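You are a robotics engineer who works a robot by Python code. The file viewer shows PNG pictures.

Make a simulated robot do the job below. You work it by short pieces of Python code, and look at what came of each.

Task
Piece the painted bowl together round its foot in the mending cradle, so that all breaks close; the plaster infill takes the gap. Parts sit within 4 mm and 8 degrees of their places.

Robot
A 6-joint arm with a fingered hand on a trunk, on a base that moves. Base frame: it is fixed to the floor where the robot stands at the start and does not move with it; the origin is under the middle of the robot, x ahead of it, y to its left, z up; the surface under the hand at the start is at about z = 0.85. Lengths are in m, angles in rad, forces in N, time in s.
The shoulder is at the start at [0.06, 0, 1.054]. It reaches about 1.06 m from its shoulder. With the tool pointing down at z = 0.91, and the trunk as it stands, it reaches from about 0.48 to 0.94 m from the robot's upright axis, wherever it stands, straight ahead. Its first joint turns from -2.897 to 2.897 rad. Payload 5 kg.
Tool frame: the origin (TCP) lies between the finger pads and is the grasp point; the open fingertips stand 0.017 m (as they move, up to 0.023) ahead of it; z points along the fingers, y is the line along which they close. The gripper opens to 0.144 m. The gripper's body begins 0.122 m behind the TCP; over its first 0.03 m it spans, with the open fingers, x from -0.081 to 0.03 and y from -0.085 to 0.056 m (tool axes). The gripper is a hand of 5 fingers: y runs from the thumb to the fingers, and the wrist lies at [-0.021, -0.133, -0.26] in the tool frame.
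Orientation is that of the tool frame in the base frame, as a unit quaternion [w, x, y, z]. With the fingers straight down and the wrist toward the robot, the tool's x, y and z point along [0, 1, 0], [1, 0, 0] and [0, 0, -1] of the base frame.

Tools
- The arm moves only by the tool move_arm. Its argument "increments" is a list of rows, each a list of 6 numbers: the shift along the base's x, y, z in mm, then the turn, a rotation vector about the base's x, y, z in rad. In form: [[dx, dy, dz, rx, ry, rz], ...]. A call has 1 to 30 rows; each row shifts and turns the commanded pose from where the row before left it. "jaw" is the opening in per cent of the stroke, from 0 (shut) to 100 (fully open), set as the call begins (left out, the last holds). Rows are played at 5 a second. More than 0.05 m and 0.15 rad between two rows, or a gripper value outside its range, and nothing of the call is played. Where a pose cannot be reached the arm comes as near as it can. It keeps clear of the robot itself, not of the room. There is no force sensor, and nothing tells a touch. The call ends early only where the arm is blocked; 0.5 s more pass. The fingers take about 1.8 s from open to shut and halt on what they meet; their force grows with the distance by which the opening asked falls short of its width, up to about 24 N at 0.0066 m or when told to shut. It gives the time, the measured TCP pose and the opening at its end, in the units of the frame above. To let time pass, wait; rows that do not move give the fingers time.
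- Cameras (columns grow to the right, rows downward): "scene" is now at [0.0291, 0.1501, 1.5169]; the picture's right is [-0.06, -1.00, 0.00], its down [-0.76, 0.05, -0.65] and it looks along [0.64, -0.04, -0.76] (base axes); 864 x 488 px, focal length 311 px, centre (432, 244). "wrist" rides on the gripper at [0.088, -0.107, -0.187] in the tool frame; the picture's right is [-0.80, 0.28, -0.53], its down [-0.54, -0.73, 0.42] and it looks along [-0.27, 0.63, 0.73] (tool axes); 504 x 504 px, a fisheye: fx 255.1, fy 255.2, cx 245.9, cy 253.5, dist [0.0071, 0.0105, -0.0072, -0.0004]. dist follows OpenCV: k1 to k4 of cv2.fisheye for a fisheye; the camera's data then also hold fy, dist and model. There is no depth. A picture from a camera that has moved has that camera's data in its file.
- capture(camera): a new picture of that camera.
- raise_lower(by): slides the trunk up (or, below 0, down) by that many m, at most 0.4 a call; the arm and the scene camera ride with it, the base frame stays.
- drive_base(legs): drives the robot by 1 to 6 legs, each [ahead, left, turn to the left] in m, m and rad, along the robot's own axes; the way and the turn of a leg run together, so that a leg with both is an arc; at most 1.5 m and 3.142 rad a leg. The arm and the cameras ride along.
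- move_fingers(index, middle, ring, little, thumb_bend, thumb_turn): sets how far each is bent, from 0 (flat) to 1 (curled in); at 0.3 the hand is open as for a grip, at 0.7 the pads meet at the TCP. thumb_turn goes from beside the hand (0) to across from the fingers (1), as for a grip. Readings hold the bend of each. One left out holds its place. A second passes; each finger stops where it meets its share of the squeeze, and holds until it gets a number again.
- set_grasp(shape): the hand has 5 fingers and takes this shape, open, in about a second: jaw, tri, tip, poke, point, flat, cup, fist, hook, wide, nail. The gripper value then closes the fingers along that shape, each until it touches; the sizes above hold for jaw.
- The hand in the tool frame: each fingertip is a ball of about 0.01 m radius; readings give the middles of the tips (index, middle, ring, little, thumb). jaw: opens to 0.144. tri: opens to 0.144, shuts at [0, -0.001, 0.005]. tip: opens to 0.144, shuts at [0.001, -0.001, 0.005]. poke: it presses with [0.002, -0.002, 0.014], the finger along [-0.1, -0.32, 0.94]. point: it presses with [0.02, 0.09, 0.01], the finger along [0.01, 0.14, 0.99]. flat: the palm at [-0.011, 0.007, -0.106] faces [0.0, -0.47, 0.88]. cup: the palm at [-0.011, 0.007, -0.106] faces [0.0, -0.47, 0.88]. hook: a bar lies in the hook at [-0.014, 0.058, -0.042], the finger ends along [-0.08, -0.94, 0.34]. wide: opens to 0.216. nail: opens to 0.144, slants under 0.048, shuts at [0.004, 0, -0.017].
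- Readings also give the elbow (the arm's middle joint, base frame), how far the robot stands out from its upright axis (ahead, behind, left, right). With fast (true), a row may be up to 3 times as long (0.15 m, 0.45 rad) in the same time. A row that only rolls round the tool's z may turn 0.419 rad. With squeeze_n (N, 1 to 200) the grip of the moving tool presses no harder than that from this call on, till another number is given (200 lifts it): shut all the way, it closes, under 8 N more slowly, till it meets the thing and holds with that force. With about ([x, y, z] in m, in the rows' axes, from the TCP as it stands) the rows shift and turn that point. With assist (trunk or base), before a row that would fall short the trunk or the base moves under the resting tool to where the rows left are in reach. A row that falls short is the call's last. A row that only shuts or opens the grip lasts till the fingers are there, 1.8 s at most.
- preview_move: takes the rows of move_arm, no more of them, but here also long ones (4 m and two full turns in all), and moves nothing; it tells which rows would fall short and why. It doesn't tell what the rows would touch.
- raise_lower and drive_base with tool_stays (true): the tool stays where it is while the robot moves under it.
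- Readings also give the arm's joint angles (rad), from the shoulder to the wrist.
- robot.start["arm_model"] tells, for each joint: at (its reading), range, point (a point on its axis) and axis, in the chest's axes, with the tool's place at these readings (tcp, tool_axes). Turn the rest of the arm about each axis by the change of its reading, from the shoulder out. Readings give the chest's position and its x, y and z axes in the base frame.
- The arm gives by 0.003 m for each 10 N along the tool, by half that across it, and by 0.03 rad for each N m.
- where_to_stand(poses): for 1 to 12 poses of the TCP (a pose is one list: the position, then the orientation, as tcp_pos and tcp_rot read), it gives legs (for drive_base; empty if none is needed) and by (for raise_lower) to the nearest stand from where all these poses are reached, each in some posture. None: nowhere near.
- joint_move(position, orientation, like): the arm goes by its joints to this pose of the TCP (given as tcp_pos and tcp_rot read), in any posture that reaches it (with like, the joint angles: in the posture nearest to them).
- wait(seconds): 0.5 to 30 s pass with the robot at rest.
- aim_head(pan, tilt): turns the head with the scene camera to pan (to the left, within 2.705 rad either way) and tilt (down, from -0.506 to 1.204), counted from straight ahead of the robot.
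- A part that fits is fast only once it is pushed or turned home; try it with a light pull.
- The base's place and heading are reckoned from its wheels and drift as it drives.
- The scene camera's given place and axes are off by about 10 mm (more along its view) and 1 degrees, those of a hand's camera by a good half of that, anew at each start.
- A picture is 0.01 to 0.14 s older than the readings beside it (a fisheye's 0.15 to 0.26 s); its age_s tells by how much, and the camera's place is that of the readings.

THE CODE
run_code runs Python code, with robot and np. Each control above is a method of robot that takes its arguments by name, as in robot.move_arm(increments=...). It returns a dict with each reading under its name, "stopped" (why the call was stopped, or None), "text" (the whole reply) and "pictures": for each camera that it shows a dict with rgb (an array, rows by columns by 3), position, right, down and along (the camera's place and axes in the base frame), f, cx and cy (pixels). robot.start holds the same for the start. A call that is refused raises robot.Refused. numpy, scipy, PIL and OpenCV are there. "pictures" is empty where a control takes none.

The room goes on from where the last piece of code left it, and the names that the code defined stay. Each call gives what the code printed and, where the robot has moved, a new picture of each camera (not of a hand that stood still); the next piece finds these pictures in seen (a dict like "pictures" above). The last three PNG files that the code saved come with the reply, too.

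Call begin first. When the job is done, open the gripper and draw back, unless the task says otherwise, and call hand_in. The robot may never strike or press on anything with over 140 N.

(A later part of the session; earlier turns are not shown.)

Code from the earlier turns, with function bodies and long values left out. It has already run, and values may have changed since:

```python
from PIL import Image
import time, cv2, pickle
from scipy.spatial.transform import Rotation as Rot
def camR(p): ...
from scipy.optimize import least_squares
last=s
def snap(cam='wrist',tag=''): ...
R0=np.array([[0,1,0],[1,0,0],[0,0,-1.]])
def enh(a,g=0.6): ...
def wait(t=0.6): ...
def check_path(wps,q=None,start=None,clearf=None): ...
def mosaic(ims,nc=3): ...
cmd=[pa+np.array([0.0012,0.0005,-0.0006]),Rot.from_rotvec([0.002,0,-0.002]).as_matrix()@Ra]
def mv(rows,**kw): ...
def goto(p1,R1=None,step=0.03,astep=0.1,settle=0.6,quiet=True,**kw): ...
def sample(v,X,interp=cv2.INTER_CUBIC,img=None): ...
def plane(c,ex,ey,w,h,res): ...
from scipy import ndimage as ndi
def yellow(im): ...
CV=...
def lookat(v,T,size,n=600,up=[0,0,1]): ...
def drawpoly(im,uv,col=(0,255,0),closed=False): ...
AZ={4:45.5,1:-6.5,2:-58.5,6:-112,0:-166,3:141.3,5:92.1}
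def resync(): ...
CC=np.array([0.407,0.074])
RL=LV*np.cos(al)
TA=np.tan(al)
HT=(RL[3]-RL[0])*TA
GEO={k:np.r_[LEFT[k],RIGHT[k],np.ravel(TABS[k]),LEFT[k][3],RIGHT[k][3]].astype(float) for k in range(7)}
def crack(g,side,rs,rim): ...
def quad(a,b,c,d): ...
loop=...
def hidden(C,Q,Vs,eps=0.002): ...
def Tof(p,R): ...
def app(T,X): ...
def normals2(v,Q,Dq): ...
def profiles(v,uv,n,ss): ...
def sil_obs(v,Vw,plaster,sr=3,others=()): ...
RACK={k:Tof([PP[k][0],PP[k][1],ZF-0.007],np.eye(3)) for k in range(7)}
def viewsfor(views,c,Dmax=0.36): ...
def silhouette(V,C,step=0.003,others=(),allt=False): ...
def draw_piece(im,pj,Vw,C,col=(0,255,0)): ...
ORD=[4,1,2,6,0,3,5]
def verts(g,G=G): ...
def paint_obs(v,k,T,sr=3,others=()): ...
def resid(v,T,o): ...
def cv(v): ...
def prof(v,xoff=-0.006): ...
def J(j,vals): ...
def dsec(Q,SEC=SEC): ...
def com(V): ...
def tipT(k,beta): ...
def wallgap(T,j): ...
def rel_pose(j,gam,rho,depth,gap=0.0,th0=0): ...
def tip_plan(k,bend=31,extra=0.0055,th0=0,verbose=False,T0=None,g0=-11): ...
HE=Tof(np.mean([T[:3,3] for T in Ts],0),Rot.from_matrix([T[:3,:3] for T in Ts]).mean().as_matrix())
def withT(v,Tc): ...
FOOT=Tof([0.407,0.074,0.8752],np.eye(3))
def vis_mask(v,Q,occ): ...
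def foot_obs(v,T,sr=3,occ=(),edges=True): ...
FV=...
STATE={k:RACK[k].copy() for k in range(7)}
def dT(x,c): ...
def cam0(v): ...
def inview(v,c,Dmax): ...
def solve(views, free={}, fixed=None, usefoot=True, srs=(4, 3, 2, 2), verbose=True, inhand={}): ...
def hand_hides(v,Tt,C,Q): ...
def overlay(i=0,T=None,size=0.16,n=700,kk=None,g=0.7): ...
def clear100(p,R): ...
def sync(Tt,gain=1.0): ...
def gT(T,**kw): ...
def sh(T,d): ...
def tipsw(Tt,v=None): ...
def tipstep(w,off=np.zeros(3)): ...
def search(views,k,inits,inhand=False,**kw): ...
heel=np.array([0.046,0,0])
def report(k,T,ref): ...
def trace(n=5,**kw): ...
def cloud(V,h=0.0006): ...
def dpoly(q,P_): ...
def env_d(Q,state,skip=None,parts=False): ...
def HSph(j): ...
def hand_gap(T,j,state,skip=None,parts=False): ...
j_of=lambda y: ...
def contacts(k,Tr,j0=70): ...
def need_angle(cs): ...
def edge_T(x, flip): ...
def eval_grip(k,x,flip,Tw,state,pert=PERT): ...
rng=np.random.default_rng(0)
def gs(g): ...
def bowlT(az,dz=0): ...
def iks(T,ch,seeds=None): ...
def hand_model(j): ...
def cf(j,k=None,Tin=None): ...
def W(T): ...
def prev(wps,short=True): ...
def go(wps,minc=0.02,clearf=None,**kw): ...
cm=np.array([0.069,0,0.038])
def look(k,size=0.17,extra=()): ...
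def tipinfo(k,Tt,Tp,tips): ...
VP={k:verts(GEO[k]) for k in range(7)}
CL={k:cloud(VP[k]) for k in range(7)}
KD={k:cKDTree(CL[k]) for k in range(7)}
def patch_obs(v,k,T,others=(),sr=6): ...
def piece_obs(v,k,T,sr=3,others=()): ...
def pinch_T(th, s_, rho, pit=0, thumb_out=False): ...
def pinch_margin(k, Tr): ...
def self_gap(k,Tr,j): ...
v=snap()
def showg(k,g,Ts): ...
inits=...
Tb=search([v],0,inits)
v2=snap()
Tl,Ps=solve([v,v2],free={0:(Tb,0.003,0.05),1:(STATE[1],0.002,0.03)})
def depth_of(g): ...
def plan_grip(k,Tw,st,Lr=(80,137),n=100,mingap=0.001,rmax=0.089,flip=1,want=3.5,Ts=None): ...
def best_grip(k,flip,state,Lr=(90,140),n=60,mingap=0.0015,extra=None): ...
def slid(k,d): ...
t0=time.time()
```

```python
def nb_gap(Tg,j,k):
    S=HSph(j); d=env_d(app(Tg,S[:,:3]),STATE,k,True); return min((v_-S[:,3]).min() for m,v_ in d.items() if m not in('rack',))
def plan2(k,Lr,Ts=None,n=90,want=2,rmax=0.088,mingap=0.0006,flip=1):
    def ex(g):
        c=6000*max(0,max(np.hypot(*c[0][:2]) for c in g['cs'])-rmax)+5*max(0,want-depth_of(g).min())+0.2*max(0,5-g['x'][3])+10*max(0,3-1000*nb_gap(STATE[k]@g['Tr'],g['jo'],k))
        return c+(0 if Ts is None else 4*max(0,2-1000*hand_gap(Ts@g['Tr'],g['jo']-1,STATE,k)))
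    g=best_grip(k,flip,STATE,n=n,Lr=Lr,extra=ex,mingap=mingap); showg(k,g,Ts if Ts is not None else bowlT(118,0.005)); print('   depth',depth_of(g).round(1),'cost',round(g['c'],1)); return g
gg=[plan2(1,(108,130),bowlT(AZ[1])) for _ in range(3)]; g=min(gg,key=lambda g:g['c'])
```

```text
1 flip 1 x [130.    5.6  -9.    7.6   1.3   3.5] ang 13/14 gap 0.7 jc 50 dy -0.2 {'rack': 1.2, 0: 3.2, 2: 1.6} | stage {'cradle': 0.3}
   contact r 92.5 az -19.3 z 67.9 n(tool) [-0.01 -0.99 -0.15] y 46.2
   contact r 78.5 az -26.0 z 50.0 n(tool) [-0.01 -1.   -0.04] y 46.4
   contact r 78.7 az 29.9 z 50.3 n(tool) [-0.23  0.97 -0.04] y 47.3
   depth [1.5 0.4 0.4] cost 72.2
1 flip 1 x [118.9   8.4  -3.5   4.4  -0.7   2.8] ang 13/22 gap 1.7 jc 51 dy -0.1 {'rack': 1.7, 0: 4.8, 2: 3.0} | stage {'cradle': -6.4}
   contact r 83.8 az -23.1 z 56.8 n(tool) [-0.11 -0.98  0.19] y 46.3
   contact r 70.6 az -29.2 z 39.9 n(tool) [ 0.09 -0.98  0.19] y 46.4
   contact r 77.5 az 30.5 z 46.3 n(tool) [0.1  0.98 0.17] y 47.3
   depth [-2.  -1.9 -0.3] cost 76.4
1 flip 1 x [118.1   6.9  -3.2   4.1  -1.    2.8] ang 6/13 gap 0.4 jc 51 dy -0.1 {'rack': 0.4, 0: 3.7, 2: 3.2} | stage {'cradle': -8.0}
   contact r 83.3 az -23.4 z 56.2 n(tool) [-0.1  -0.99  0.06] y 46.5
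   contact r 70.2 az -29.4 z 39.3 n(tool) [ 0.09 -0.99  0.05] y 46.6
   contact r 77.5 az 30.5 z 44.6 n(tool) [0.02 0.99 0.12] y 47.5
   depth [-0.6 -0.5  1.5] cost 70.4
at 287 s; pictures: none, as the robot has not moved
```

```python
g=gg[2]
def approach(k,g,first=True):
    Tg=STATE[k]@g['Tr']; back=-Tg[:3,2]
    for d,st_ in ((0.028,0.015),(0.012,0.008),(0.003,0.005)):
        gT(sh(Tg,back*d),step=st_,astep=0.06); v=snap(); Tl,Ps=solve([v],free={k:(STATE[k],0.0006,0.008)},verbose=False)
        # keep the hand's pose relative to the piece
        Tt=STATE[k]@np.linalg.inv(Ps[k])@Tl[0]; Tt[:3,:3]=Tl[0][:3,:3] ; Tt[:3,3]=Tl[0][:3,3]+app(STATE[k],cm)-app(Ps[k],cm); sync(Tt)
    for it in range(3):
        gT(Tg,step=0.003); v=snap(); Tl,Ps=solve([v],free={k:(STATE[k],0.0006,0.008)},verbose=False); Tt=sh(Tl[0],app(STATE[k],cm)-app(Ps[k],cm)); e=Tg[:3,:3].T@(Tt[:3,3]-Tg[:3,3])*1000; print('off (tool axes)',e.round(1)); sync(Tt,0.8)
        if abs(e[2])<0.6 and np.abs(e).max()<1.2: break
    return Tg
def held(k,Tin0,sm=0.004,sa=0.08,srs=(6,4,3,2,2),dosync=True,verbose=True,free={}):
    v=snap(); Tl,Ps=solve([v],inhand={k:(Tin0,sm,sa)},free=free,srs=srs,verbose=verbose)
    if dosync: sync(Tl[0])
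    if verbose: tipinfo(k,Tl[0],solve.Tw[0][k],v['tips'])
    return Tl[0],Ps[k]
mv([[0]*6],jaw=float(g['jo']))
print(check_path([W(sh(STATE[1]@g['Tr'],-(STATE[1]@g['Tr'])[:3,2]*0.028))],start=cmd,clearf=cf(g['jo'],1)))
Tg=approach(1,g)
mv([[0]*6],jaw=0,squeeze_n=4); wait(1.0)
print(last['fingertips'],last['gripper_width'],[round(c[2],4) for c in g['cs']])
Tt,Tin=held(1,np.linalg.inv(g['Tr'])); report(1,solve.Tw[0][1],STATE[1])
Image.fromarray(overlay(0,Tt[:3,3],0.15,800)).save('m1.png')
```

```text
{'clear': 0.017, 'ikerr': 0.0, 'jump': 0.2, 'm5': 1.72, 'q': array([-0.8119,  0.5073,  0.    ,  1.3528, -1.5816,  1.7233,  2.3182])}
sync [-0.9 -0.5  0.3] [4. 1. 5.]
sync [-0.5 -0.9  0.9] [ 3.  2. -4.]
sync [ 0.7  2.1 -0.2] [ 2. -3.  4.]
off (tool axes) [ 0.   0.9 -1.3]
sync [-0.9 -0.9  0.9] [-6. -1. -2.]
off (tool axes) [ 0.4 -0.4  0.5]
sync [ 0.6  0.4 -0. ] [ 2.  0. -2.]
[[0.0119, 0.0425, 0.0042], [-0.0121, 0.0448, 0.0056], [-0.0356, -0.0084, -0.0877], [-0.0528, -0.0087, -0.0951], [0.0003, -0.046, 0.0042]] 0.0685 [np.float64(0.0465), np.float64(0.0466), np.float64(0.0475)]
obs [(0, 0, 131, 0.3), (0, 2, 78, 0.8), (0, 3, 63, 0.5), (0, 1, 138, 0.4), (0, -1, 44, 0.2)]
cam corr [[-1.0, -0.6, 1.0, 2.7, 1.0, 0.9]]
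piece 1 shift mm [-2.6 -2.1 -0.7] turn deg [ 0.8 -3.1 -1.7] sd [0.2 0.2 0.4 0.3 0.3 0.1]
sync [0.1 0.1 0.4] [ 1.  1. -0.]
idx dist 9.2 at r 83.6 az -23.2 z 56.6 n(tool) [-0.15 -0.94  0.31] h over inner 0.1
mid dist 10.0 at r 70.8 az -29.1 z 40.2 n(tool) [ 0.04 -1.    0.01] h over inner -3.8
th dist 7.5 at r 78.5 az 30.0 z 46.9 n(tool) [-0.12  0.99 -0.05] h over inner -5.6
k 1 heel shift [-3.9  1.4  0.2] turn deg [-0.6  3.3  1.5] rim [0.6027 0.3155 0.9277] minz 0.8624
at 298 s; pictures: scene, wrist, m1.png
```

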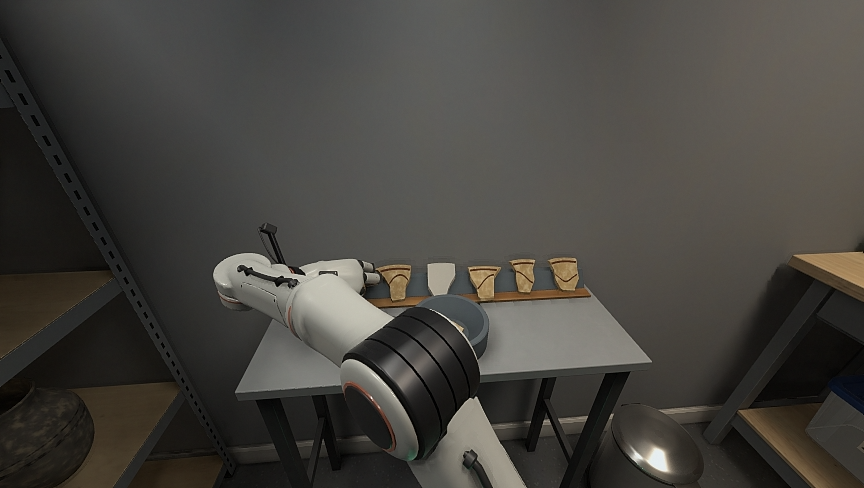

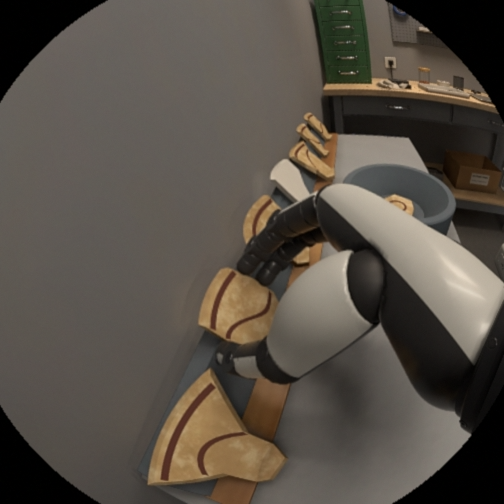

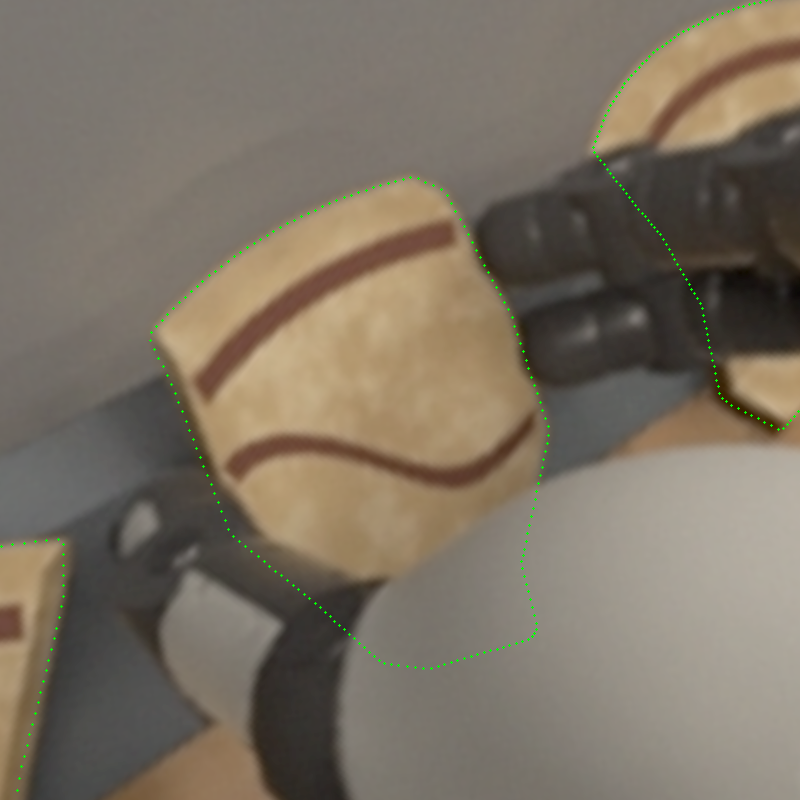

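```python
goto(cmd[0]+[-0.007,0,0.010],step=0.002); print(last['fingertips'][:2],last['fingertips'][4])
Tt,Tin2=held(1,Tin,0.002,0.04,srs=(4,3,2,2)); Tin=Tin2
def jnow(): f_=last['fingertips']; return float(j_of((f_[0][1]+f_[1][1]-2*f_[4][1]-0.002)/4))
def piece_gap(k,T,state,foot=True):
    Q=app(T,CL[k][::7]); r=np.hypot(*(Q[:,:2]-CC).T); cs=np.array([[-0.01,0.84],[-0.01,0.8702],[0.046,0.8702],[0.0757,0.9082],[0.09,0.9082],[0.09,0.84]])
    d={'cradle':dpoly(np.c_[r,Q[:,2]],cs).min()}
    dp=dpoly(Q[:,:2]-FOOT[:2,3],FV); dz=Q[:,2]-0.8752; d['foot']=np.where((dp>0)&(dz>0),np.hypot(dp,dz),np.maximum(dp,dz)).min()
    for m,Tm in state.items():
        if m==k or np.linalg.norm(app(Tm,cm)-app(T,cm))>0.12: continue
        q=app(np.linalg.inv(Tm),Q); dd=KD[m].query(q,distance_upper_bound=0.02)[0].clip(0,0.02); ins=(dsec(q)<0)&(dpoly(q[:,:2],VP[m][loop,:2])<0); d[m]=np.where(ins,-dd,dd).min()
    return {a:round(float(b)*1000,1) for a,b in d.items()}
# best azimuths from the tabs and the foot
for k,e in zip(ORD,[6,0,1,2,3,4,5]):
    a,b=FV[e],FV[(e+1)%7]; ta=GEO[k][8:12].reshape(2,2)/1000; d=[np.degrees(np.arctan2(p[1],p[0])-np.arctan2(q[1],q[0])) for p,q in zip((a,b),ta)]
    print(k,AZ[k],((np.array(d)+180)%360-180).round(1),(np.hypot(*ta.T)*1000-np.hypot(*np.array([a,b]).T)*1000).round(1),piece_gap(k,bowlT(AZ[k]),{m:bowlT(AZ[m]) for m in range(7)}))
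for b in (6,8,10,12,14):
    Tp=bowlT(AZ[1],0.0003)@Tof([0.0005,0,0],np.eye(3))@tipT(1,b); Th=Tp@np.linalg.inv(Tin); print(b,piece_gap(1,Tp,STATE),hand_gap(Th,jnow(),STATE,1,True),hand_gap(Th,jnow()+6,STATE,1,True))
```

```text
[[0.0123, 0.0368, 0.0055], [-0.0125, 0.0434, 0.006]] [0.0003, -0.042, 0.0038]
obs [(0, 0, 133, 0.4), (0, 2, 74, 0.7), (0, 3, 62, 0.6), (0, 1, 129, 0.5), (0, -1, 17, 0.1)]
cam corr [[-0.9, -1.4, 0.2, 1.9, -0.4, 0.2]]
piece 1 shift mm [-0.9  2.5  3.3] turn deg [6.4 0.3 2.4] sd [0.2 0.3 0.5 0.3 0.3 0.1]
sync [ 1.2  0.1 -0.8] [-2. -0. -1.]
idx dist 8.8 at r 85.9 az -22.1 z 59.5 n(tool) [-0.01  0.02  1.  ] h over inner 8.7
mid dist 9.0 at r 71.8 az -28.7 z 41.5 n(tool) [ 0.02 -0.63  0.78] h over inner 5.2
th dist 7.3 at r 79.2 az 29.6 z 45.3 n(tool) [-0.14  0.99  0.09] h over inner -6.7
4 45.5 [45.5 45.1] [0.2 0.4] {'cradle': 0.0, 'foot': 0.3, 1: 0.1, 2: 20.0, 3: 20.0, 5: 0.1}
1 -6.5 [-6.  -8.1] [ 0.4 -0.3] {'cradle': 0.0, 'foot': -0.1, 2: -0.5, 4: 0.1, 5: 20.0, 6: 20.0}
2 -58.5 [-56.6 -58.7] [0.  0.4] {'cradle': -0.0, 'foot': 0.4, 0: 20.0, 1: -0.4, 4: 20.0, 6: 0.2}
6 -112 [-110.6 -112.2] [0.3 0.4] {'cradle': -0.0, 'foot': 0.3, 0: -0.4, 1: 20.0, 2: 0.2, 3: 20.0}
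0 -166 [-165.5 -166.5] [-0.1  0.3] {'cradle': 0.0, 'foot': -0.0, 2: 20.0, 3: -1.3, 5: 20.0, 6: -0.4}
3 141.3 [141.5 141.1] [-0.2  0.1] {'cradle': 0.0, 'foot': -0.3, 0: -1.3, 4: 20.0, 5: 0.1, 6: 20.0}
5 92.1 [93.1 91.7] [0.2 0.4] {'cradle': 0.0, 'foot': 0.4, 0: 20.0, 1: 20.0, 3: 0.1, 4: 0.1}
6 {'cradle': 0.1, 'foot': -0.1, 3: 20.0} {'cradle': -2.6} {'cradle': -3.4}
8 {'cradle': 0.3, 'foot': -0.2, 3: 20.0} {'cradle': -2.2} {'cradle': -2.9}
10 {'cradle': 0.3, 'foot': -0.3, 3: 20.0} {'cradle': -1.8} {'cradle': -2.6}
12 {'cradle': 0.3, 'foot': -0.4, 3: 20.0} {'cradle': -1.4} {'cradle': -2.3}
14 {'cradle': 0.3, 'foot': -0.5, 3: 20.0} {'cradle': -1.2} {'cradle': -2.0}
at 300 s; pictures: scene, wrist
```

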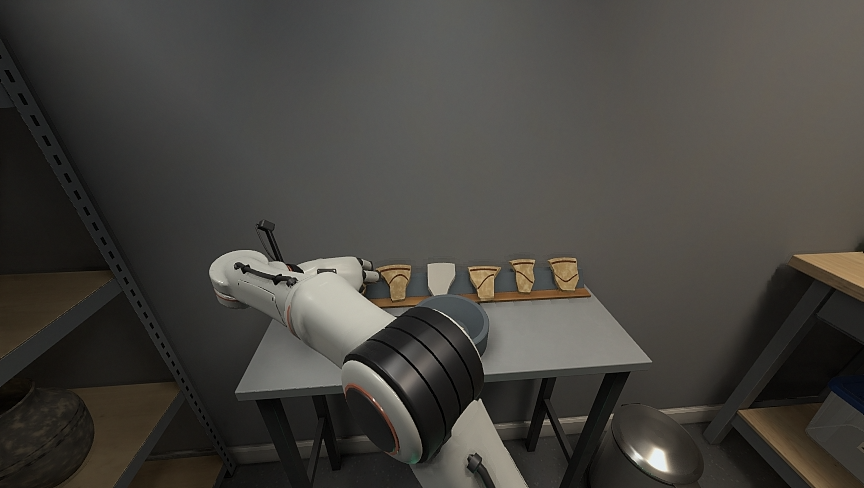

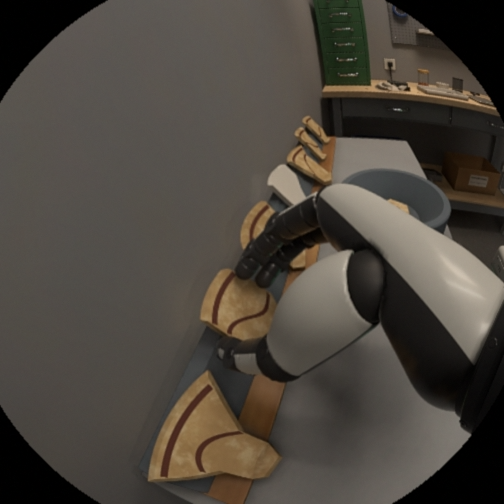

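```python
goto(cmd[0]+[-0.005,0,0.006],step=0.003); Tt,Tin=held(1,Tin,0.002,0.04,srs=(4,3,2,2)); report(1,solve.Tw[0][1],RACK[1])
mv([[0,0,6,0,0,0],[0,0,-6,0,0,0]]*3+[[-5,0,0,0,0,0],[5,0,0,0,0,0]]*2); wait(2.0); print(last['fingertips'][:2],last['fingertips'][4])
Tt,Tin=held(1,Tin,0.002,0.04,srs=(4,3,2,2)); report(1,solve.Tw[0][1],RACK[1])
w=solve.cams[0]; Image.fromarray(enh(lookat(w,Tt[:3,3],0.13,900)[0],0.5)).save('m1.png')
```

```text
obs [(0, 0, 132, 0.3), (0, 2, 78, 0.8), (0, 3, 61, 0.5), (0, 1, 127, 0.5), (0, -1, 4, 0.1)]
cam corr [[-0.8, -1.6, 0.9, 3.2, -0.3, 0.3]]
piece 1 shift mm [-0.1  0.1  0.2] turn deg [ 0.4 -0.5  0. ] sd [0.2 0.3 0.5 0.3 0.3 0.1]
sync [-0.5 -0.4 -1.1] [-0. -1. -0.]
idx dist 9.4 at r 85.9 az -22.1 z 59.5 n(tool) [-0.02  0.04  1.  ] h over inner 9.4
mid dist 9.3 at r 71.8 az -28.7 z 41.5 n(tool) [ 0.  -0.6  0.8] h over inner 5.7
th dist 7.5 at r 79.2 az 29.6 z 45.3 n(tool) [-0.13  0.99  0.08] h over inner -6.9
k 1 heel shift [-14.8   0.2  11.7] turn deg [5.5 4.3 6.7] rim [0.5937 0.3112 0.9386] minz 0.8719
[[0.0123, 0.0368, 0.0055], [-0.0124, 0.0425, 0.0058]] [0.0003, -0.042, 0.0038]
obs [(0, 0, 134, 0.3), (0, 2, 78, 0.6), (0, 3, 61, 0.4), (0, 1, 129, 0.5)]
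cam corr [[-0.5, -2.3, 0.4, 1.5, -0.6, 0.4]]
piece 1 shift mm [-0.4 -0.1  0.5] turn deg [ 0.1  0.8 -0.4] sd [0.2 0.3 0.5 0.3 0.3 0.1]
sync [-1.   0.6  2.2] [ 0.  1. -0.]
idx dist 9.7 at r 85.9 az -22.1 z 59.5 n(tool) [-0.04  0.02  1.  ] h over inner 9.6
mid dist 9.5 at r 72.2 az -28.6 z 41.9 n(tool) [ 0.03 -0.49  0.87] h over inner 6.8
th dist 7.5 at r 79.5 az 29.5 z 46.1 n(tool) [-0.12  0.99  0.1 ] h over inner -6.6
k 1 heel shift [-15.2   0.6  12.9] turn deg [5.3 3.5 7.1] rim [0.5924 0.3122 0.9406] minz 0.8731
at 306 s; pictures: scene, wrist, m1.png
```

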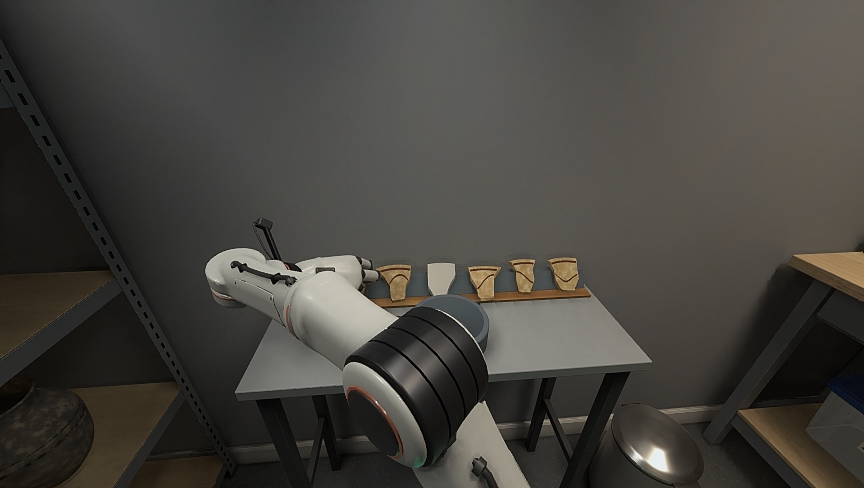

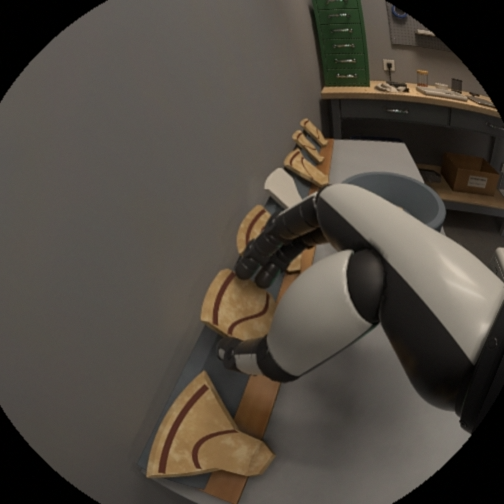

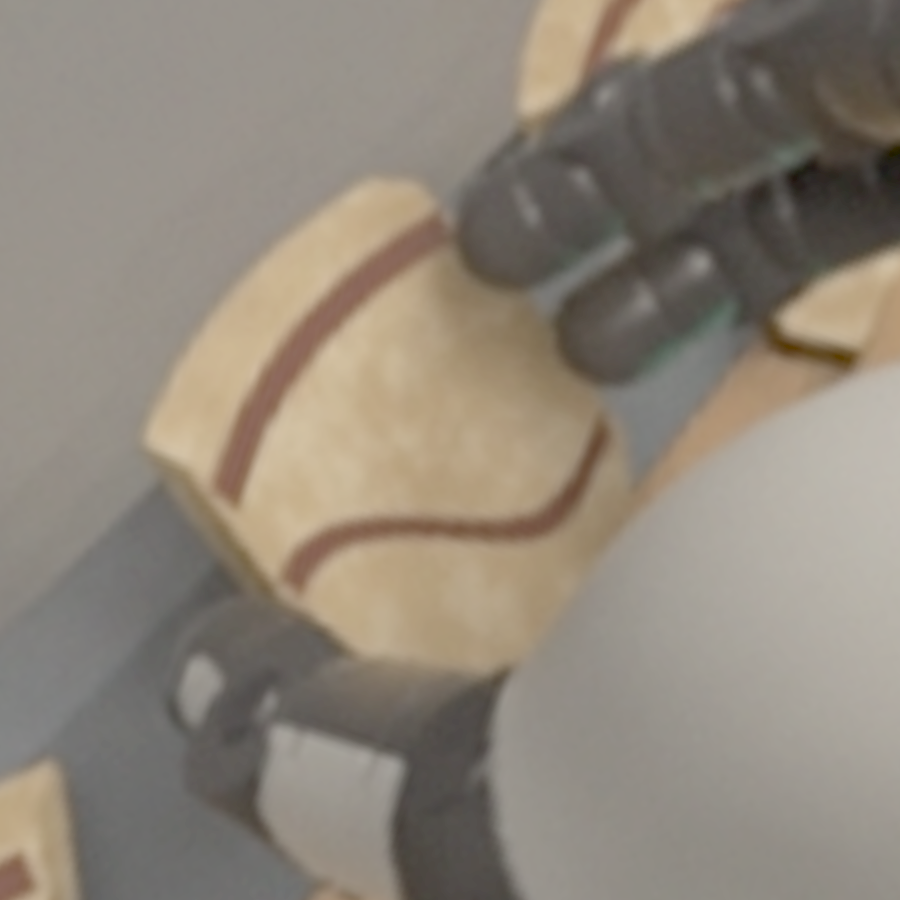

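```python
def hand_real(dj=0):
    # spheres from the measured tips, opened by dj per cent
    f_=np.array(last['fingertips']); ji,jm,jt=[float(j_of(y))+dj for y in (f_[0,1],f_[1,1],-f_[4,1]-0.001)]; jj=max(ji,jm,jt)
    if dj>0: ji=jm=jt=jj
    Si,Sm,St=HSph(ji),HSph(jm),HSph(jt); S=Sm.copy(); n0=len(hand_model(50)['S'])
    ii=[1,5,6,7]+list(range(n0,n0+7)); it=[2,18,19]+list(range(n0+14,n0+18))+[len(S)-1]; S[ii]=Si[ii]; S[it]=St[it]; return S
def sgap(T,S,state,skip=None,show=False):
    d=env_d(app(T,S[:,:3]),state,skip)-S[:,3]
    if show: print([(int(i),round(d[i]*1000,1)) for i in np.argsort(d)[:5]])
    return d.min()
for b in (0,6,10,14):
    Tp=bowlT(AZ[1],0.0003)@tipT(1,b); sgap(Tp@np.linalg.inv(Tin),hand_real(),STATE,1,True)
print(HSph(50)[[2,12,28,29,-1]])
```

```text
[(2, np.float64(-3.7)), (56, np.float64(-2.6)), (8, np.float64(1.0)), (44, np.float64(2.2)), (0, np.float64(2.7))]
[(2, np.float64(-2.0)), (56, np.float64(-0.4)), (44, np.float64(2.8)), (8, np.float64(7.0)), (18, np.float64(7.5))]
[(2, np.float64(-1.1)), (56, np.float64(0.7)), (44, np.float64(2.8)), (18, np.float64(6.7)), (55, np.float64(8.2))]
[(2, np.float64(-0.5)), (55, np.float64(1.7)), (56, np.float64(1.7)), (44, np.float64(2.6)), (12, np.float64(2.6))]
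[[ 0.     -0.0471  0.004   0.012 ]
 [-0.066   0.036  -0.112   0.016 ]
 [-0.062   0.005  -0.13    0.02  ]
 [-0.06   -0.03   -0.15    0.022 ]
 [ 0.     -0.0511  0.011   0.006 ]]
at 306 s; pictures: none, as the robot has not moved
```

```python
k=1; TpT=bowlT(AZ[1],0.0003)@Tof([0.0006,0,0],np.eye(3))@tipT(1,8); Th=TpT@np.linalg.inv(Tin)
wps=[(cmd[0]+[-0.05,0,0.02],cmd[1]),(np.array([Th[0,3],0.22,Th[2,3]+0.052]),cmd[1]),W(sh(Th,[0,0,0.052]))]
for i in range(1,4): print(check_path(wps[:i],start=cmd,clearf=cf(jnow(),k,Tin)))
go(wps,minc=0.003,clearf=cf(jnow(),k,Tin),step=0.012,astep=0.05); print(last['fingertips'][:2],last['fingertips'][4])
Tt,Tin=held(1,Tin,0.002,0.04,srs=(4,3,2,2))
gT(sh(TpT@np.linalg.inv(Tin),[0,0,0.025]),step=0.008); Tt,Tin=held(1,Tin,0.001,0.02,srs=(3,2,2))
look(1,0.22)
```

```text
{'clear': 0.0234, 'ikerr': 0.0, 'jump': 0.07, 'm5': 1.75, 'q': array([-0.8639,  0.4184,  0.    ,  1.4394, -1.5952,  1.7852,  2.3144])}
{'clear': 0.0234, 'ikerr': 0.0, 'jump': 0.11, 'm5': 1.7, 'q': array([-0.8004,  0.1278,  0.    ,  1.7469, -1.5751,  1.7031,  2.3352])}
{'clear': 0.0168, 'ikerr': 0.0, 'jump': 0.11, 'm5': 1.7, 'q': array([-0.6546,  0.0776,  0.    ,  1.9664, -1.8351,  1.8121,  2.5498])}
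[[0.0123, 0.0368, 0.0055], [-0.0124, 0.0425, 0.0058]] [0.0014, -0.0422, 0.0047]
obs [(0, 2, 157, 0.4), (0, 3, 57, 0.4), (0, 4, 84, 0.6), (0, 1, 95, 0.5), (0, -1, 35, 0.4)]
cam corr [[-0.1, -1.6, 0.6, 2.5, 3.0, -1.9]]
piece 1 shift mm [-0.2 -0.  -0. ] turn deg [ 0.5 -1.3 -0.1] sd [0.3 0.3 0.5 0.3 0.4 0.1]
sync [ 0.2 -1.6  0.1] [ 2.  2. -4.]
idx dist 10.4 at r 85.9 az -22.1 z 59.5 n(tool) [-0.04  0.01  1.  ] h over inner 10.3
mid dist 9.7 at r 71.8 az -28.7 z 41.5 n(tool) [-0.03 -0.48  0.87] h over inner 7.0
th dist 7.8 at r 80.5 az 29.0 z 46.4 n(tool) [-0.14  0.99  0.07] h over inner -7.6
obs [(0, 2, 154, 0.3), (0, 3, 58, 0.4), (0, 4, 113, 0.6), (0, 1, 107, 0.5), (0, -1, 6, 0.3)]
cam corr [[-1.2, -1.4, 1.1, -0.8, -0.1, -6.4]]
piece 1 shift mm [ 0.2 -0.2 -0.2] turn deg [ 0.  -0.1  0.2] sd [0.2 0.3 0.5 0.3 0.3 0.1]
sync [ 1.1  0.9 -1.7] [-5. -3. -5.]
idx dist 10.3 at r 85.9 az -22.1 z 59.5 n(tool) [-0.04 -0.01  1.  ] h over inner 10.2
mid dist 9.6 at r 71.8 az -28.7 z 41.5 n(tool) [-0.02 -0.51  0.86] h over inner 6.8
th dist 6.4 at r 79.2 az 29.6 z 46.0 n(tool) [-0.11  0.99  0.09] h over inner -6.0
at 315 s; pictures: scene, wrist, m1.png
```

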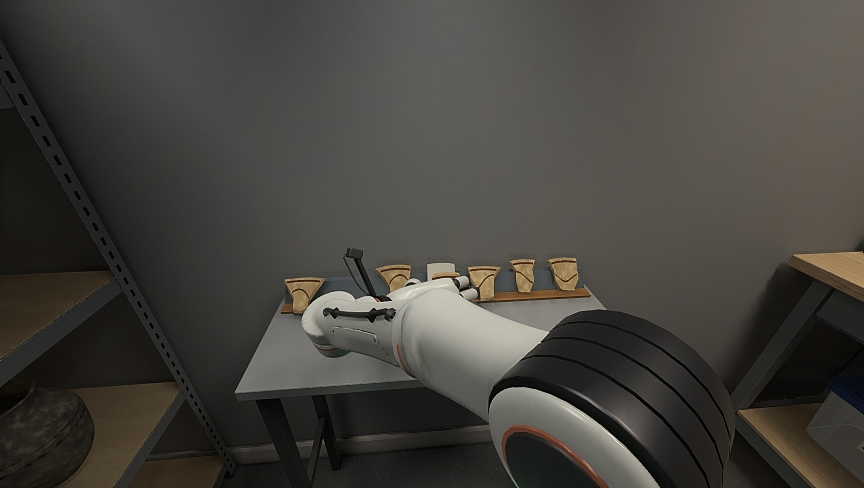

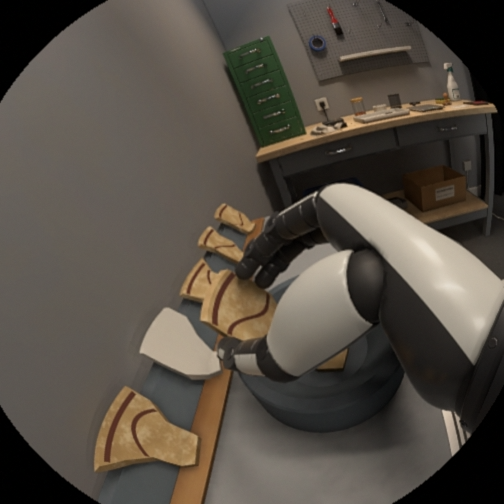

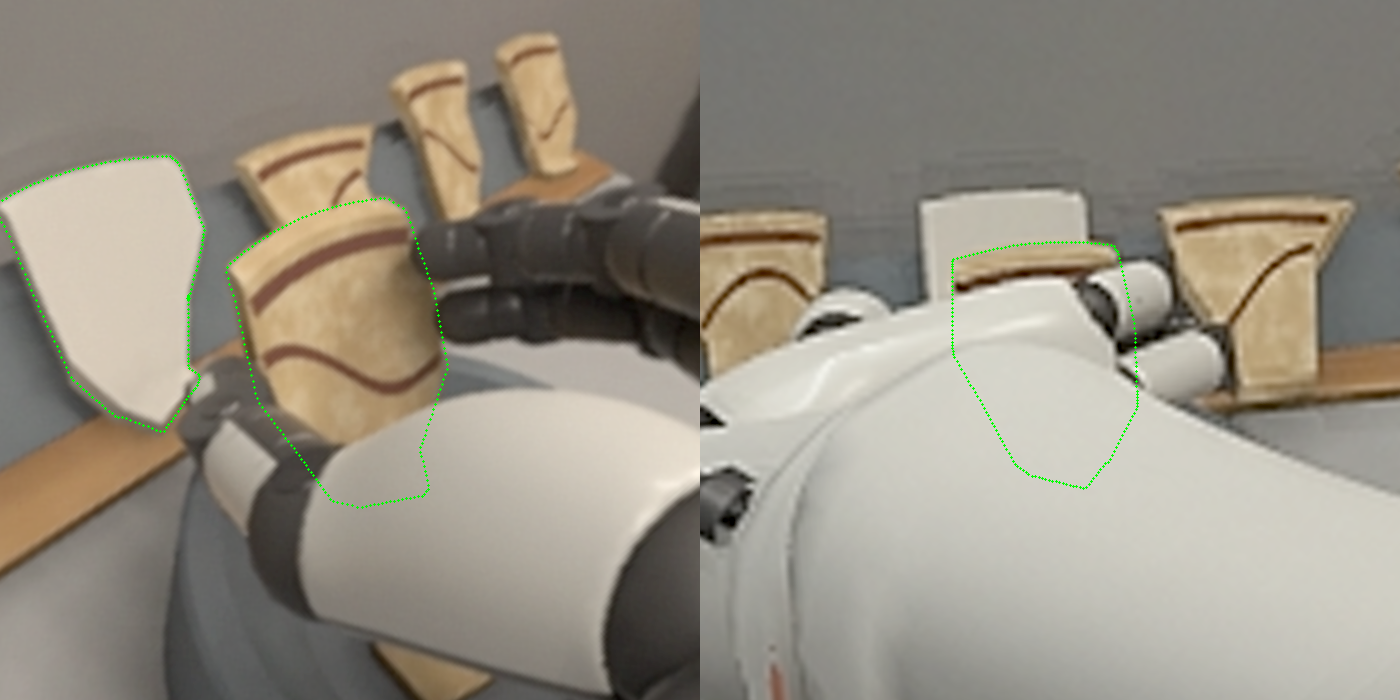

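```python
MAPT=Tof([-0.0005,0,0.0003],np.eye(3))@dT(np.r_[0,0,0,0,0,-0.0025],np.array([-0.15,0,0.9]))
_cam0=cam0
def cam0(v): return (MAPT if v['base'][0]<-0.1 else np.eye(4))@_cam0(v)
CIRC=np.array([[0.09,0.907],[0.0775,0.907],[0.09,0.85]]); CCV=CC.copy()
def cradle_obs(v,sr=2,occ=()):
    t=np.linspace(0,2*np.pi,72,endpoint=False); out=[[],[],[],[]]; ids=[]; C=v['position']; u=np.stack([np.cos(t),np.sin(t),0*t],1)
    for ci,(r_,z) in enumerate(CIRC):
        Q=np.r_[CCV,z]+u*r_; uv,n=normals2(v,Q,np.stack([-np.sin(t),np.cos(t),0*t],1)); ss=np.arange(-sr-4,sr+4.01,0.25); I=profiles(v,uv,n,ss); L=np.log(I.mean(2).clip(0)+5)
        gr=np.abs(ndi.gaussian_filter1d(L,2.5,axis=1,order=1)*4); j=16+gr[:,16:-16].argmax(1); i=np.arange(len(t)); d=ss[j]+0.125*(gr[i,j-1]-gr[i,j+1])/(gr[i,j-1]+gr[i,j+1]-2*gr[i,j]-1e-9)
        a,b=I[i,j-10],I[i,j+10]; blue=lambda c:(c[:,2]>c[:,0]*1.02)&(c.mean(1)>25); H,W_=v['rgb'].shape[:2]; dv=C-Q; facing=np.einsum('ij,ij->i',u,dv)/np.linalg.norm(dv,axis=1)
        ok=(j>16)&(j<len(ss)-17)&(gr[i,j]>0.025)&(uv[:,0]>8)&(uv[:,0]<W_-9)&(uv[:,1]>8)&(uv[:,1]<H-9)&(yellow(a)<0.2)&(yellow(b)<0.2)&(np.minimum(a.mean(1),b.mean(1))>20)
        if ci==0: ok&=(blue(a)|blue(b))&(np.abs(facing)>0.12)
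        if ci==1: ok&=blue(a)&blue(b)
        if ci==2: ok&=(facing>0.2)&(blue(a)|blue(b))
        ok&=~hidden(C,Q,occ)
        for o,x in zip(out,(Q-FOOT[:3,3],uv+n*d[:,None],n,np.full(len(t),0.5))): o.append(x[ok])
        ids.append(np.c_[np.full(len(t),ci),t][ok])
    cradle_obs.ids=np.concatenate(ids); return [np.concatenate(o) for o in out]
for it in range(2):
    ob=[]
    for i in [0,2,3,4,5,7,8,9,10,12,13,14,15,16]:
        o=cradle_obs(CV[i]); ok=~((o[1][:,0]>195)&(o[1][:,1]>180)&(o[1][:,1]<420)); ob.append((i,[a[ok] for a in o],cradle_obs.ids[ok]))
    def f(x):
        c=x[2:].reshape(3,2); out=[]
        for i,o,ids in ob:
            ci=ids[:,0].astype(int); Q=np.c_[x[0]+c[ci,0]*np.cos(ids[:,1]),x[1]+c[ci,0]*np.sin(ids[:,1]),c[ci,1]]; out.append(resid(CV[i],np.eye(4),[Q,*o[1:]]))
        return np.r_[np.concatenate(out),(c[2]-[0.09,0.85])/0.0005]
    r=least_squares(f,np.r_[CCV,CIRC.ravel()],loss='cauchy',x_scale=0.001); CCV=r.x[:2]; CIRC=r.x[2:].reshape(3,2)
print(r.x,np.median(np.abs(r.fun)),np.bincount(np.concatenate([o[2][:,0] for o in ob]).astype(int)))
_fo=foot_obs
def foot_obs(v,T,sr=3,occ=(),edges=True):
    a=_fo(v,T,sr,occ,edges); b=cradle_obs(v,min(sr,2.5),occ)
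    if v['cam']=='wrist' and len(b[0]):
        Tt=Tof(v['position'],camR(v))@np.linalg.inv(HE); S=HSph(float(j_of(-v['tips'][4][1]))); S=S[S[:,2]>-0.17]; Q=b[0]+FOOT[:3,3]
        P_=app(Tt,S[:,:3])-v['position']; D=Q-v['position']; D/=np.linalg.norm(D,axis=1)[:,None]; t=D@P_.T
        ok=~((np.sum(P_**2,1)-t*t<(S[:,3]+0.004)**2)&(t>0)).any(1); b=[x[ok] for x in b]
    return [np.concatenate([x,y]) for x,y in zip(a,b)]
Tt,Tin=held(1,Tin,0.001,0.02,srs=(3,2,2))
TpT=bowlT(AZ[1],0.0003)@Tof([0.001,0,0],np.eye(3))@tipT(1,8)
gT(sh(TpT@np.linalg.inv(Tin),[0,0,0.009]),step=0.005); Tt,Tin=held(1,Tin,0.001,0.02,srs=(3,2,2)); report(1,solve.Tw[0][1],TpT)
```

```text
[0.4069 0.0743 0.0898 0.9061 0.078  0.9077 0.0894 0.8519] 0.2873885384609802 [66  7 23]
obs [(0, 2, 156, 0.3), (0, 3, 58, 0.4), (0, 4, 106, 0.6), (0, 1, 109, 0.4), (0, -1, 18, 2.2)]
cam corr [[-0.9, 0.0, 0.9, -0.0, 0.9, -3.0]]
piece 1 shift mm [ 0.  -0.  -0.1] turn deg [0. 0. 0.] sd [0.2 0.3 0.5 0.3 0.3 0.1]
sync [ 0.  -0.1  0.2] [1. 1. 1.]
idx dist 10.2 at r 85.9 az -22.1 z 59.5 n(tool) [-0.03 -0.01  1.  ] h over inner 10.1
mid dist 9.6 at r 71.8 az -28.7 z 41.5 n(tool) [-0.02 -0.52  0.86] h over inner 6.7
th dist 6.4 at r 79.2 az 29.6 z 46.0 n(tool) [-0.11  0.99  0.08] h over inner -6.1
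obs [(0, 2, 151, 0.4), (0, 3, 60, 0.8), (0, 4, 129, 0.6), (0, 1, 109, 0.5), (0, -1, 13, 2.5)]
cam corr [[-1.0, 0.2, -0.4, -1.3, 2.7, -4.3]]
piece 1 shift mm [-0.1  0.1  0.2] turn deg [-0.1 -0.1  0. ] sd [0.2 0.3 0.5 0.3 0.3 0.1]
sync [-0.5 -1.  -0.4] [-2.  0.  3.]
idx dist 10.4 at r 85.9 az -22.1 z 59.5 n(tool) [-0.05  0.    1.  ] h over inner 10.3
mid dist 9.6 at r 71.8 az -28.7 z 41.5 n(tool) [-0.04 -0.5   0.87] h over inner 6.9
th dist 6.5 at r 79.2 az 29.6 z 46.0 n(tool) [-0.12  0.99  0.11] h over inner -5.9
k 1 heel shift [ 0.7 -1.8  8.3] turn deg [-0.1  0.1  0.1] rim [0.498  0.0664 0.9562] minz 0.8789
at 316 s; pictures: scene, wrist
```

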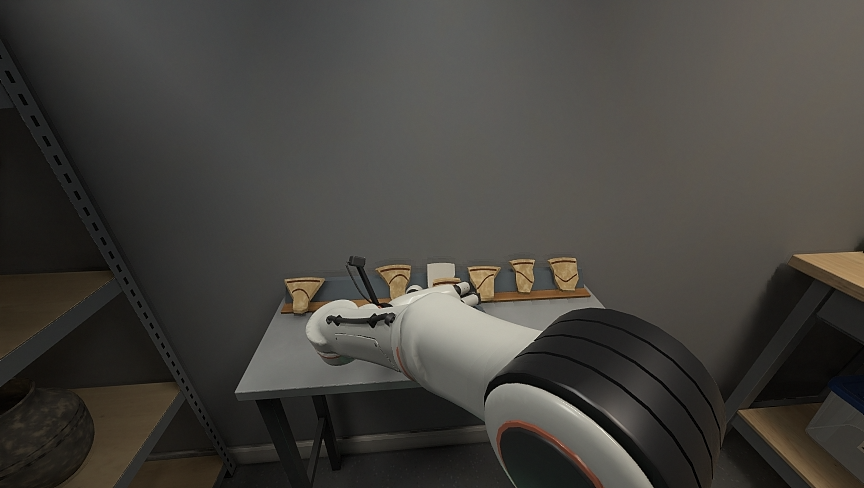

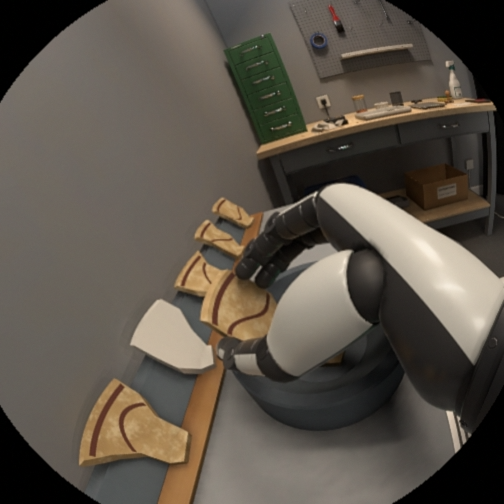

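```python
w=solve.cams[0]
def draw_cradle(im,pj):
    t=np.linspace(0,2*np.pi,120)
    for r_,z in CIRC:
        for q in pj(np.c_[CCV[0]+r_*np.cos(t),CCV[1]+r_*np.sin(t),z+0*t]): cv2.circle(im,tuple(np.round(q).astype(int)),1,(255,255,0),-1)
    drawpoly(im,pj(app(FOOT,np.c_[FV,np.zeros(7)])),(255,0,255),True)
im,pj=lookat(w,np.array([0.41,0.09,0.89]),0.24,1000,up=[0.3,0,1]); im=enh(im,0.5); draw_cradle(im,pj); Image.fromarray(im).save('m1.png')
o=foot_obs(w,FOOT,2); print(np.c_[o[0]*1000,resid(w,FOOT,o)*o[3]].round(1))
for uv in [(260,400),(300,410),(330,418),(380,385),(245,372),(300,385),(330,440),(370,370)]: print(uv,w['rgb'][uv[1],uv[0]])
```

```text
[[-19.2  29.4   0.   -0.6]
 [ 30.8  84.6  30.9  -0.9]
 [ 23.3  87.   30.9  -1.3]
 [ 15.6  88.7  30.9  -1.3]
 [  0.1  90.   30.9  -1.3]
 [ -7.8  89.7  30.9  -1.5]
 [-15.5  88.7  30.9  -1. ]
 [ 23.2  86.7 -23.3  -1. ]
 [  7.9  89.4 -23.3  -1.1]
 [  0.1  89.7 -23.3  -1.4]
 [ -7.7  89.4 -23.3  -1.4]
 [-30.5  84.3 -23.3  -1.5]]
(260, 400) [43 43 42]
(300, 410) [43 45 44]
(330, 418) [39 42 42]
(380, 385) [21 22 23]
(245, 372) [102  93  81]
(300, 385) [56 56 54]
(330, 440) [67 63 60]
(370, 370) [29 29 27]
at 316 s; pictures: m1.png
```

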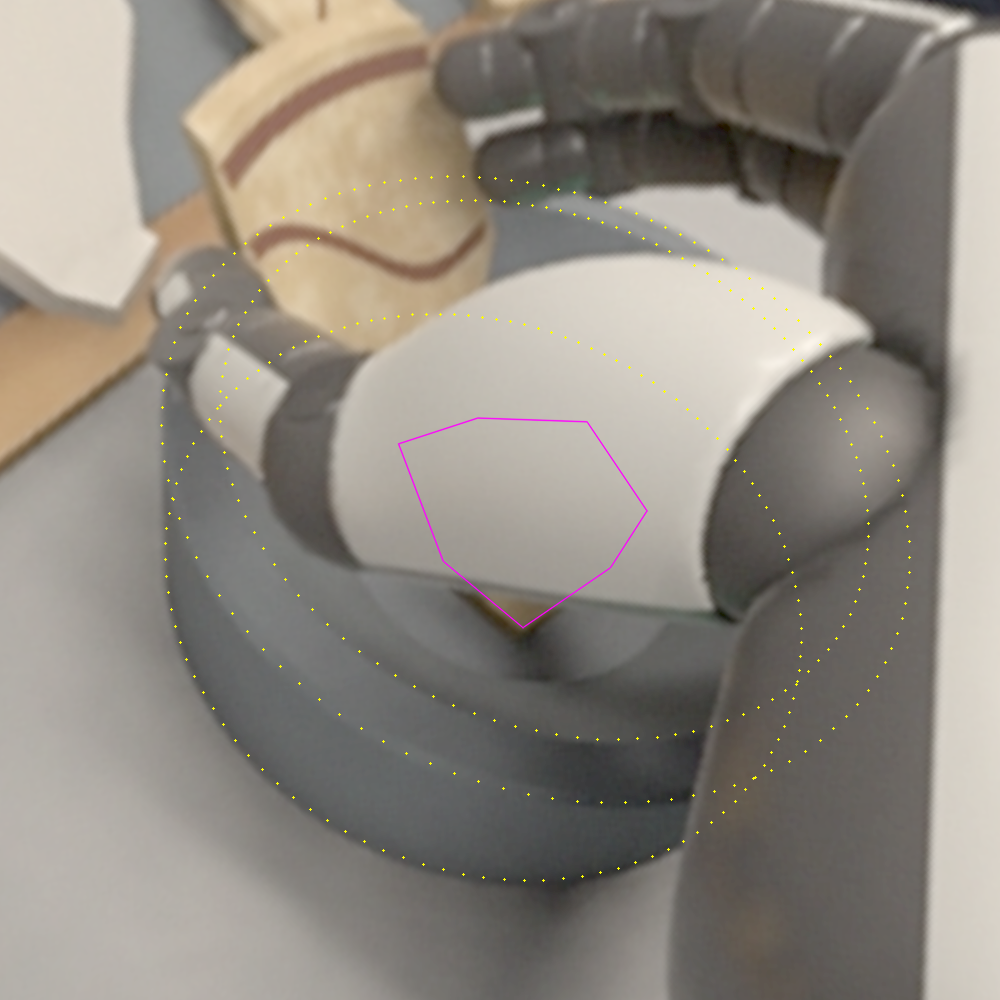

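```python
gT(sh(TpT@np.linalg.inv(Tin),[0,0,0.003]),step=0.003); Tt,Tin=held(1,Tin,0.001,0.02,srs=(3,2,2),verbose=False); report(1,solve.Tw[0][1],TpT)
gT(TpT@np.linalg.inv(Tin),step=0.002); Tt,Tin=held(1,Tin,0.001,0.02,srs=(3,2,2),verbose=False); report(1,solve.Tw[0][1],TpT)
mv([[0]*6],jaw=52); wait(0.8); print(last['fingertips'][:2],last['fingertips'][4])
STATE[1]=bowlT(AZ[1])
v=snap(); Tl,Ps=solve([v],free={1:(STATE[1],0.003,0.06)},srs=(6,4,3,2)); report(1,Ps[1],bowlT(AZ[1]))
Image.fromarray(overlay(0,Tl[0][:3,3],0.18,800)).save('m1.png')
```

```text
sync [-0.3  0.2  1.6] [-2.  2.  2.]
k 1 heel shift [ 0.2 -0.2  4.7] turn deg [-0.1  0.1  0.2] rim [0.4981 0.0678 0.9525] minz 0.8752
sync [0.7 1.5 1.4] [-0.  2.  2.]
k 1 heel shift [0.4 1.9 2.2] turn deg [ 0.8  0.7 -0.2] rim [0.4995 0.0681 0.9495] minz 0.8727
[[0.012, 0.0468, 0.0049], [-0.0122, 0.0485, 0.0054]] [0.0004, -0.0481, 0.0038]
obs [(0, 2, 150, 0.4), (0, 3, 60, 0.8), (0, 4, 141, 0.5), (0, 1, 115, 0.4), (0, -1, 10, 1.9)]
cam corr [[-0.2, 0.1, 0.2, -1.2, 2.4, -3.8]]
piece 1 shift mm [-2.4  1.5 -0.4] turn deg [0.4 2.6 0.3] sd [0.3 0.4 0.4 0.2 0.3 0.2]
k 1 heel shift [-4.2  1.1  0.7] turn deg [0.1 2.6 0.3] rim [0.5054 0.0641 0.9374] minz 0.8709
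at 322 s; pictures: scene, wrist, m1.png
```

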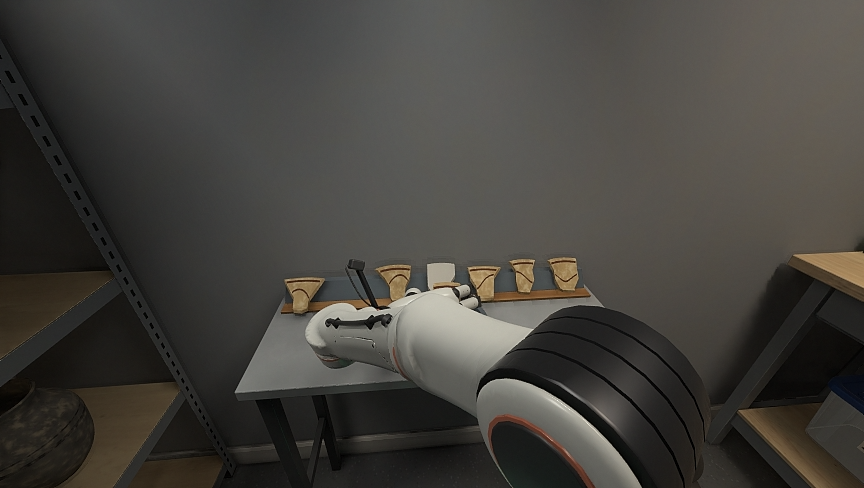

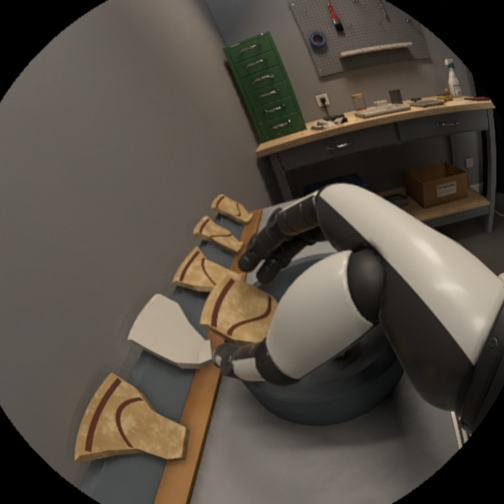

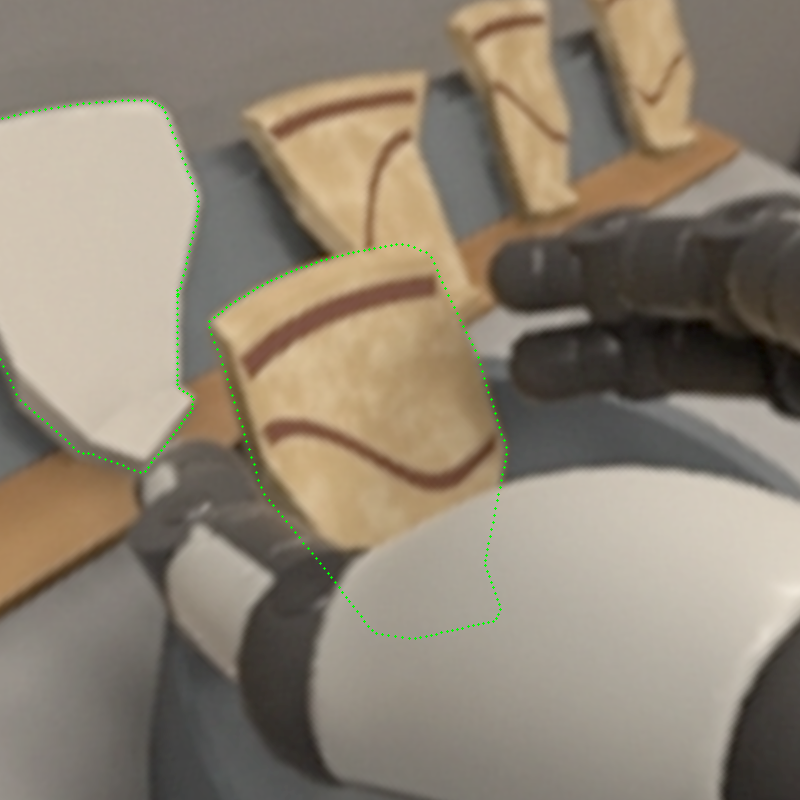

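```python
sync(Tl[0])
goto(cmd[0]-cmd[1][:,2]*0.012+[0,0,0.012],step=0.005,settle=0); goto(cmd[0]+[-0.01,0,0.07],step=0.02,settle=0)
mv([[0]*6],jaw=15)
Rv=Rot.from_rotvec([-0.35,0.5,-0.15]).as_matrix()@R0; Cv=np.array([0.41,0.07,1.115]); pv=Cv-Rv@HE[:3,3]; print(pv)
def to_view(pv,Rv):
    for dz in (0,0.05,0.1):
        wps=[(np.array([*cmd[0][:2],max(cmd[0][2],pv[2]+dz)]),cmd[1]),(pv+[0,0,dz],Rv),(pv,Rv)]
        c=check_path(wps,start=cmd,clearf=cf(jnow()))
        if c['clear']>0.012 and c['ikerr']<1e-3 and c['jump']<0.6 and prev(wps).startswith('every'): return go(wps,minc=0.012,clearf=cf(jnow()))
    raise Exception(str(c)+prev(wps))
to_view(pv,Rv); v=snap(); Tl,Ps=solve([v],free={1:(Ps[1],0.003,0.06)},usefoot=False); report(1,Ps[1],bowlT(AZ[1]))
def topview(w,z=0.8752,size=0.22,n=1000,pieces=True):
    im=enh(sample(w,plane([CC[0],CC[1],z],[0,-1,0],[1,0,0],n,n,size/n)),0.6)
    def pj(Q):
        Q=np.atleast_2d(Q); C=w['position']; X=C+(Q-C)*((z-C[2])/(Q[:,2]-C[2]))[:,None]; return np.stack([n/2-(X[:,1]-CC[1])/size*n,n/2-(X[:,0]-CC[0])/size*n],1)
    return im,pj
im,pj=topview(solve.cams[0],size=0.26); draw_cradle(im,pj); draw_piece(im,pj,app(Ps[1],VP[1]),solve.cams[0]['position']); Image.fromarray(im).save('m1.png')
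```

```text
sync [-0.4 -0.3 -0.2] [ 0.  0. -1.]
[ 0.4072 -0.0923  0.9438]
obs [(0, 2, 2, 2.8), (0, 3, 66, 0.3), (0, 4, 140, 0.6), (0, 5, 40, 1.3), (0, 1, 125, 0.4)]
cam corr [[-1.5, -0.0, -0.2, 1.0, 2.4, 1.1]]
piece 1 shift mm [-0.2 -1.3 -0.1] turn deg [ 0.2 -0.2  0.2] sd [0.2 0.2 0.4 0.3 0.3 0.2]
k 1 heel shift [-4.2 -0.2  0.6] turn deg [0.2 2.5 0.5] rim [0.5051 0.0628 0.9375] minz 0.8707
at 334 s; pictures: scene, wrist, m1.png
```

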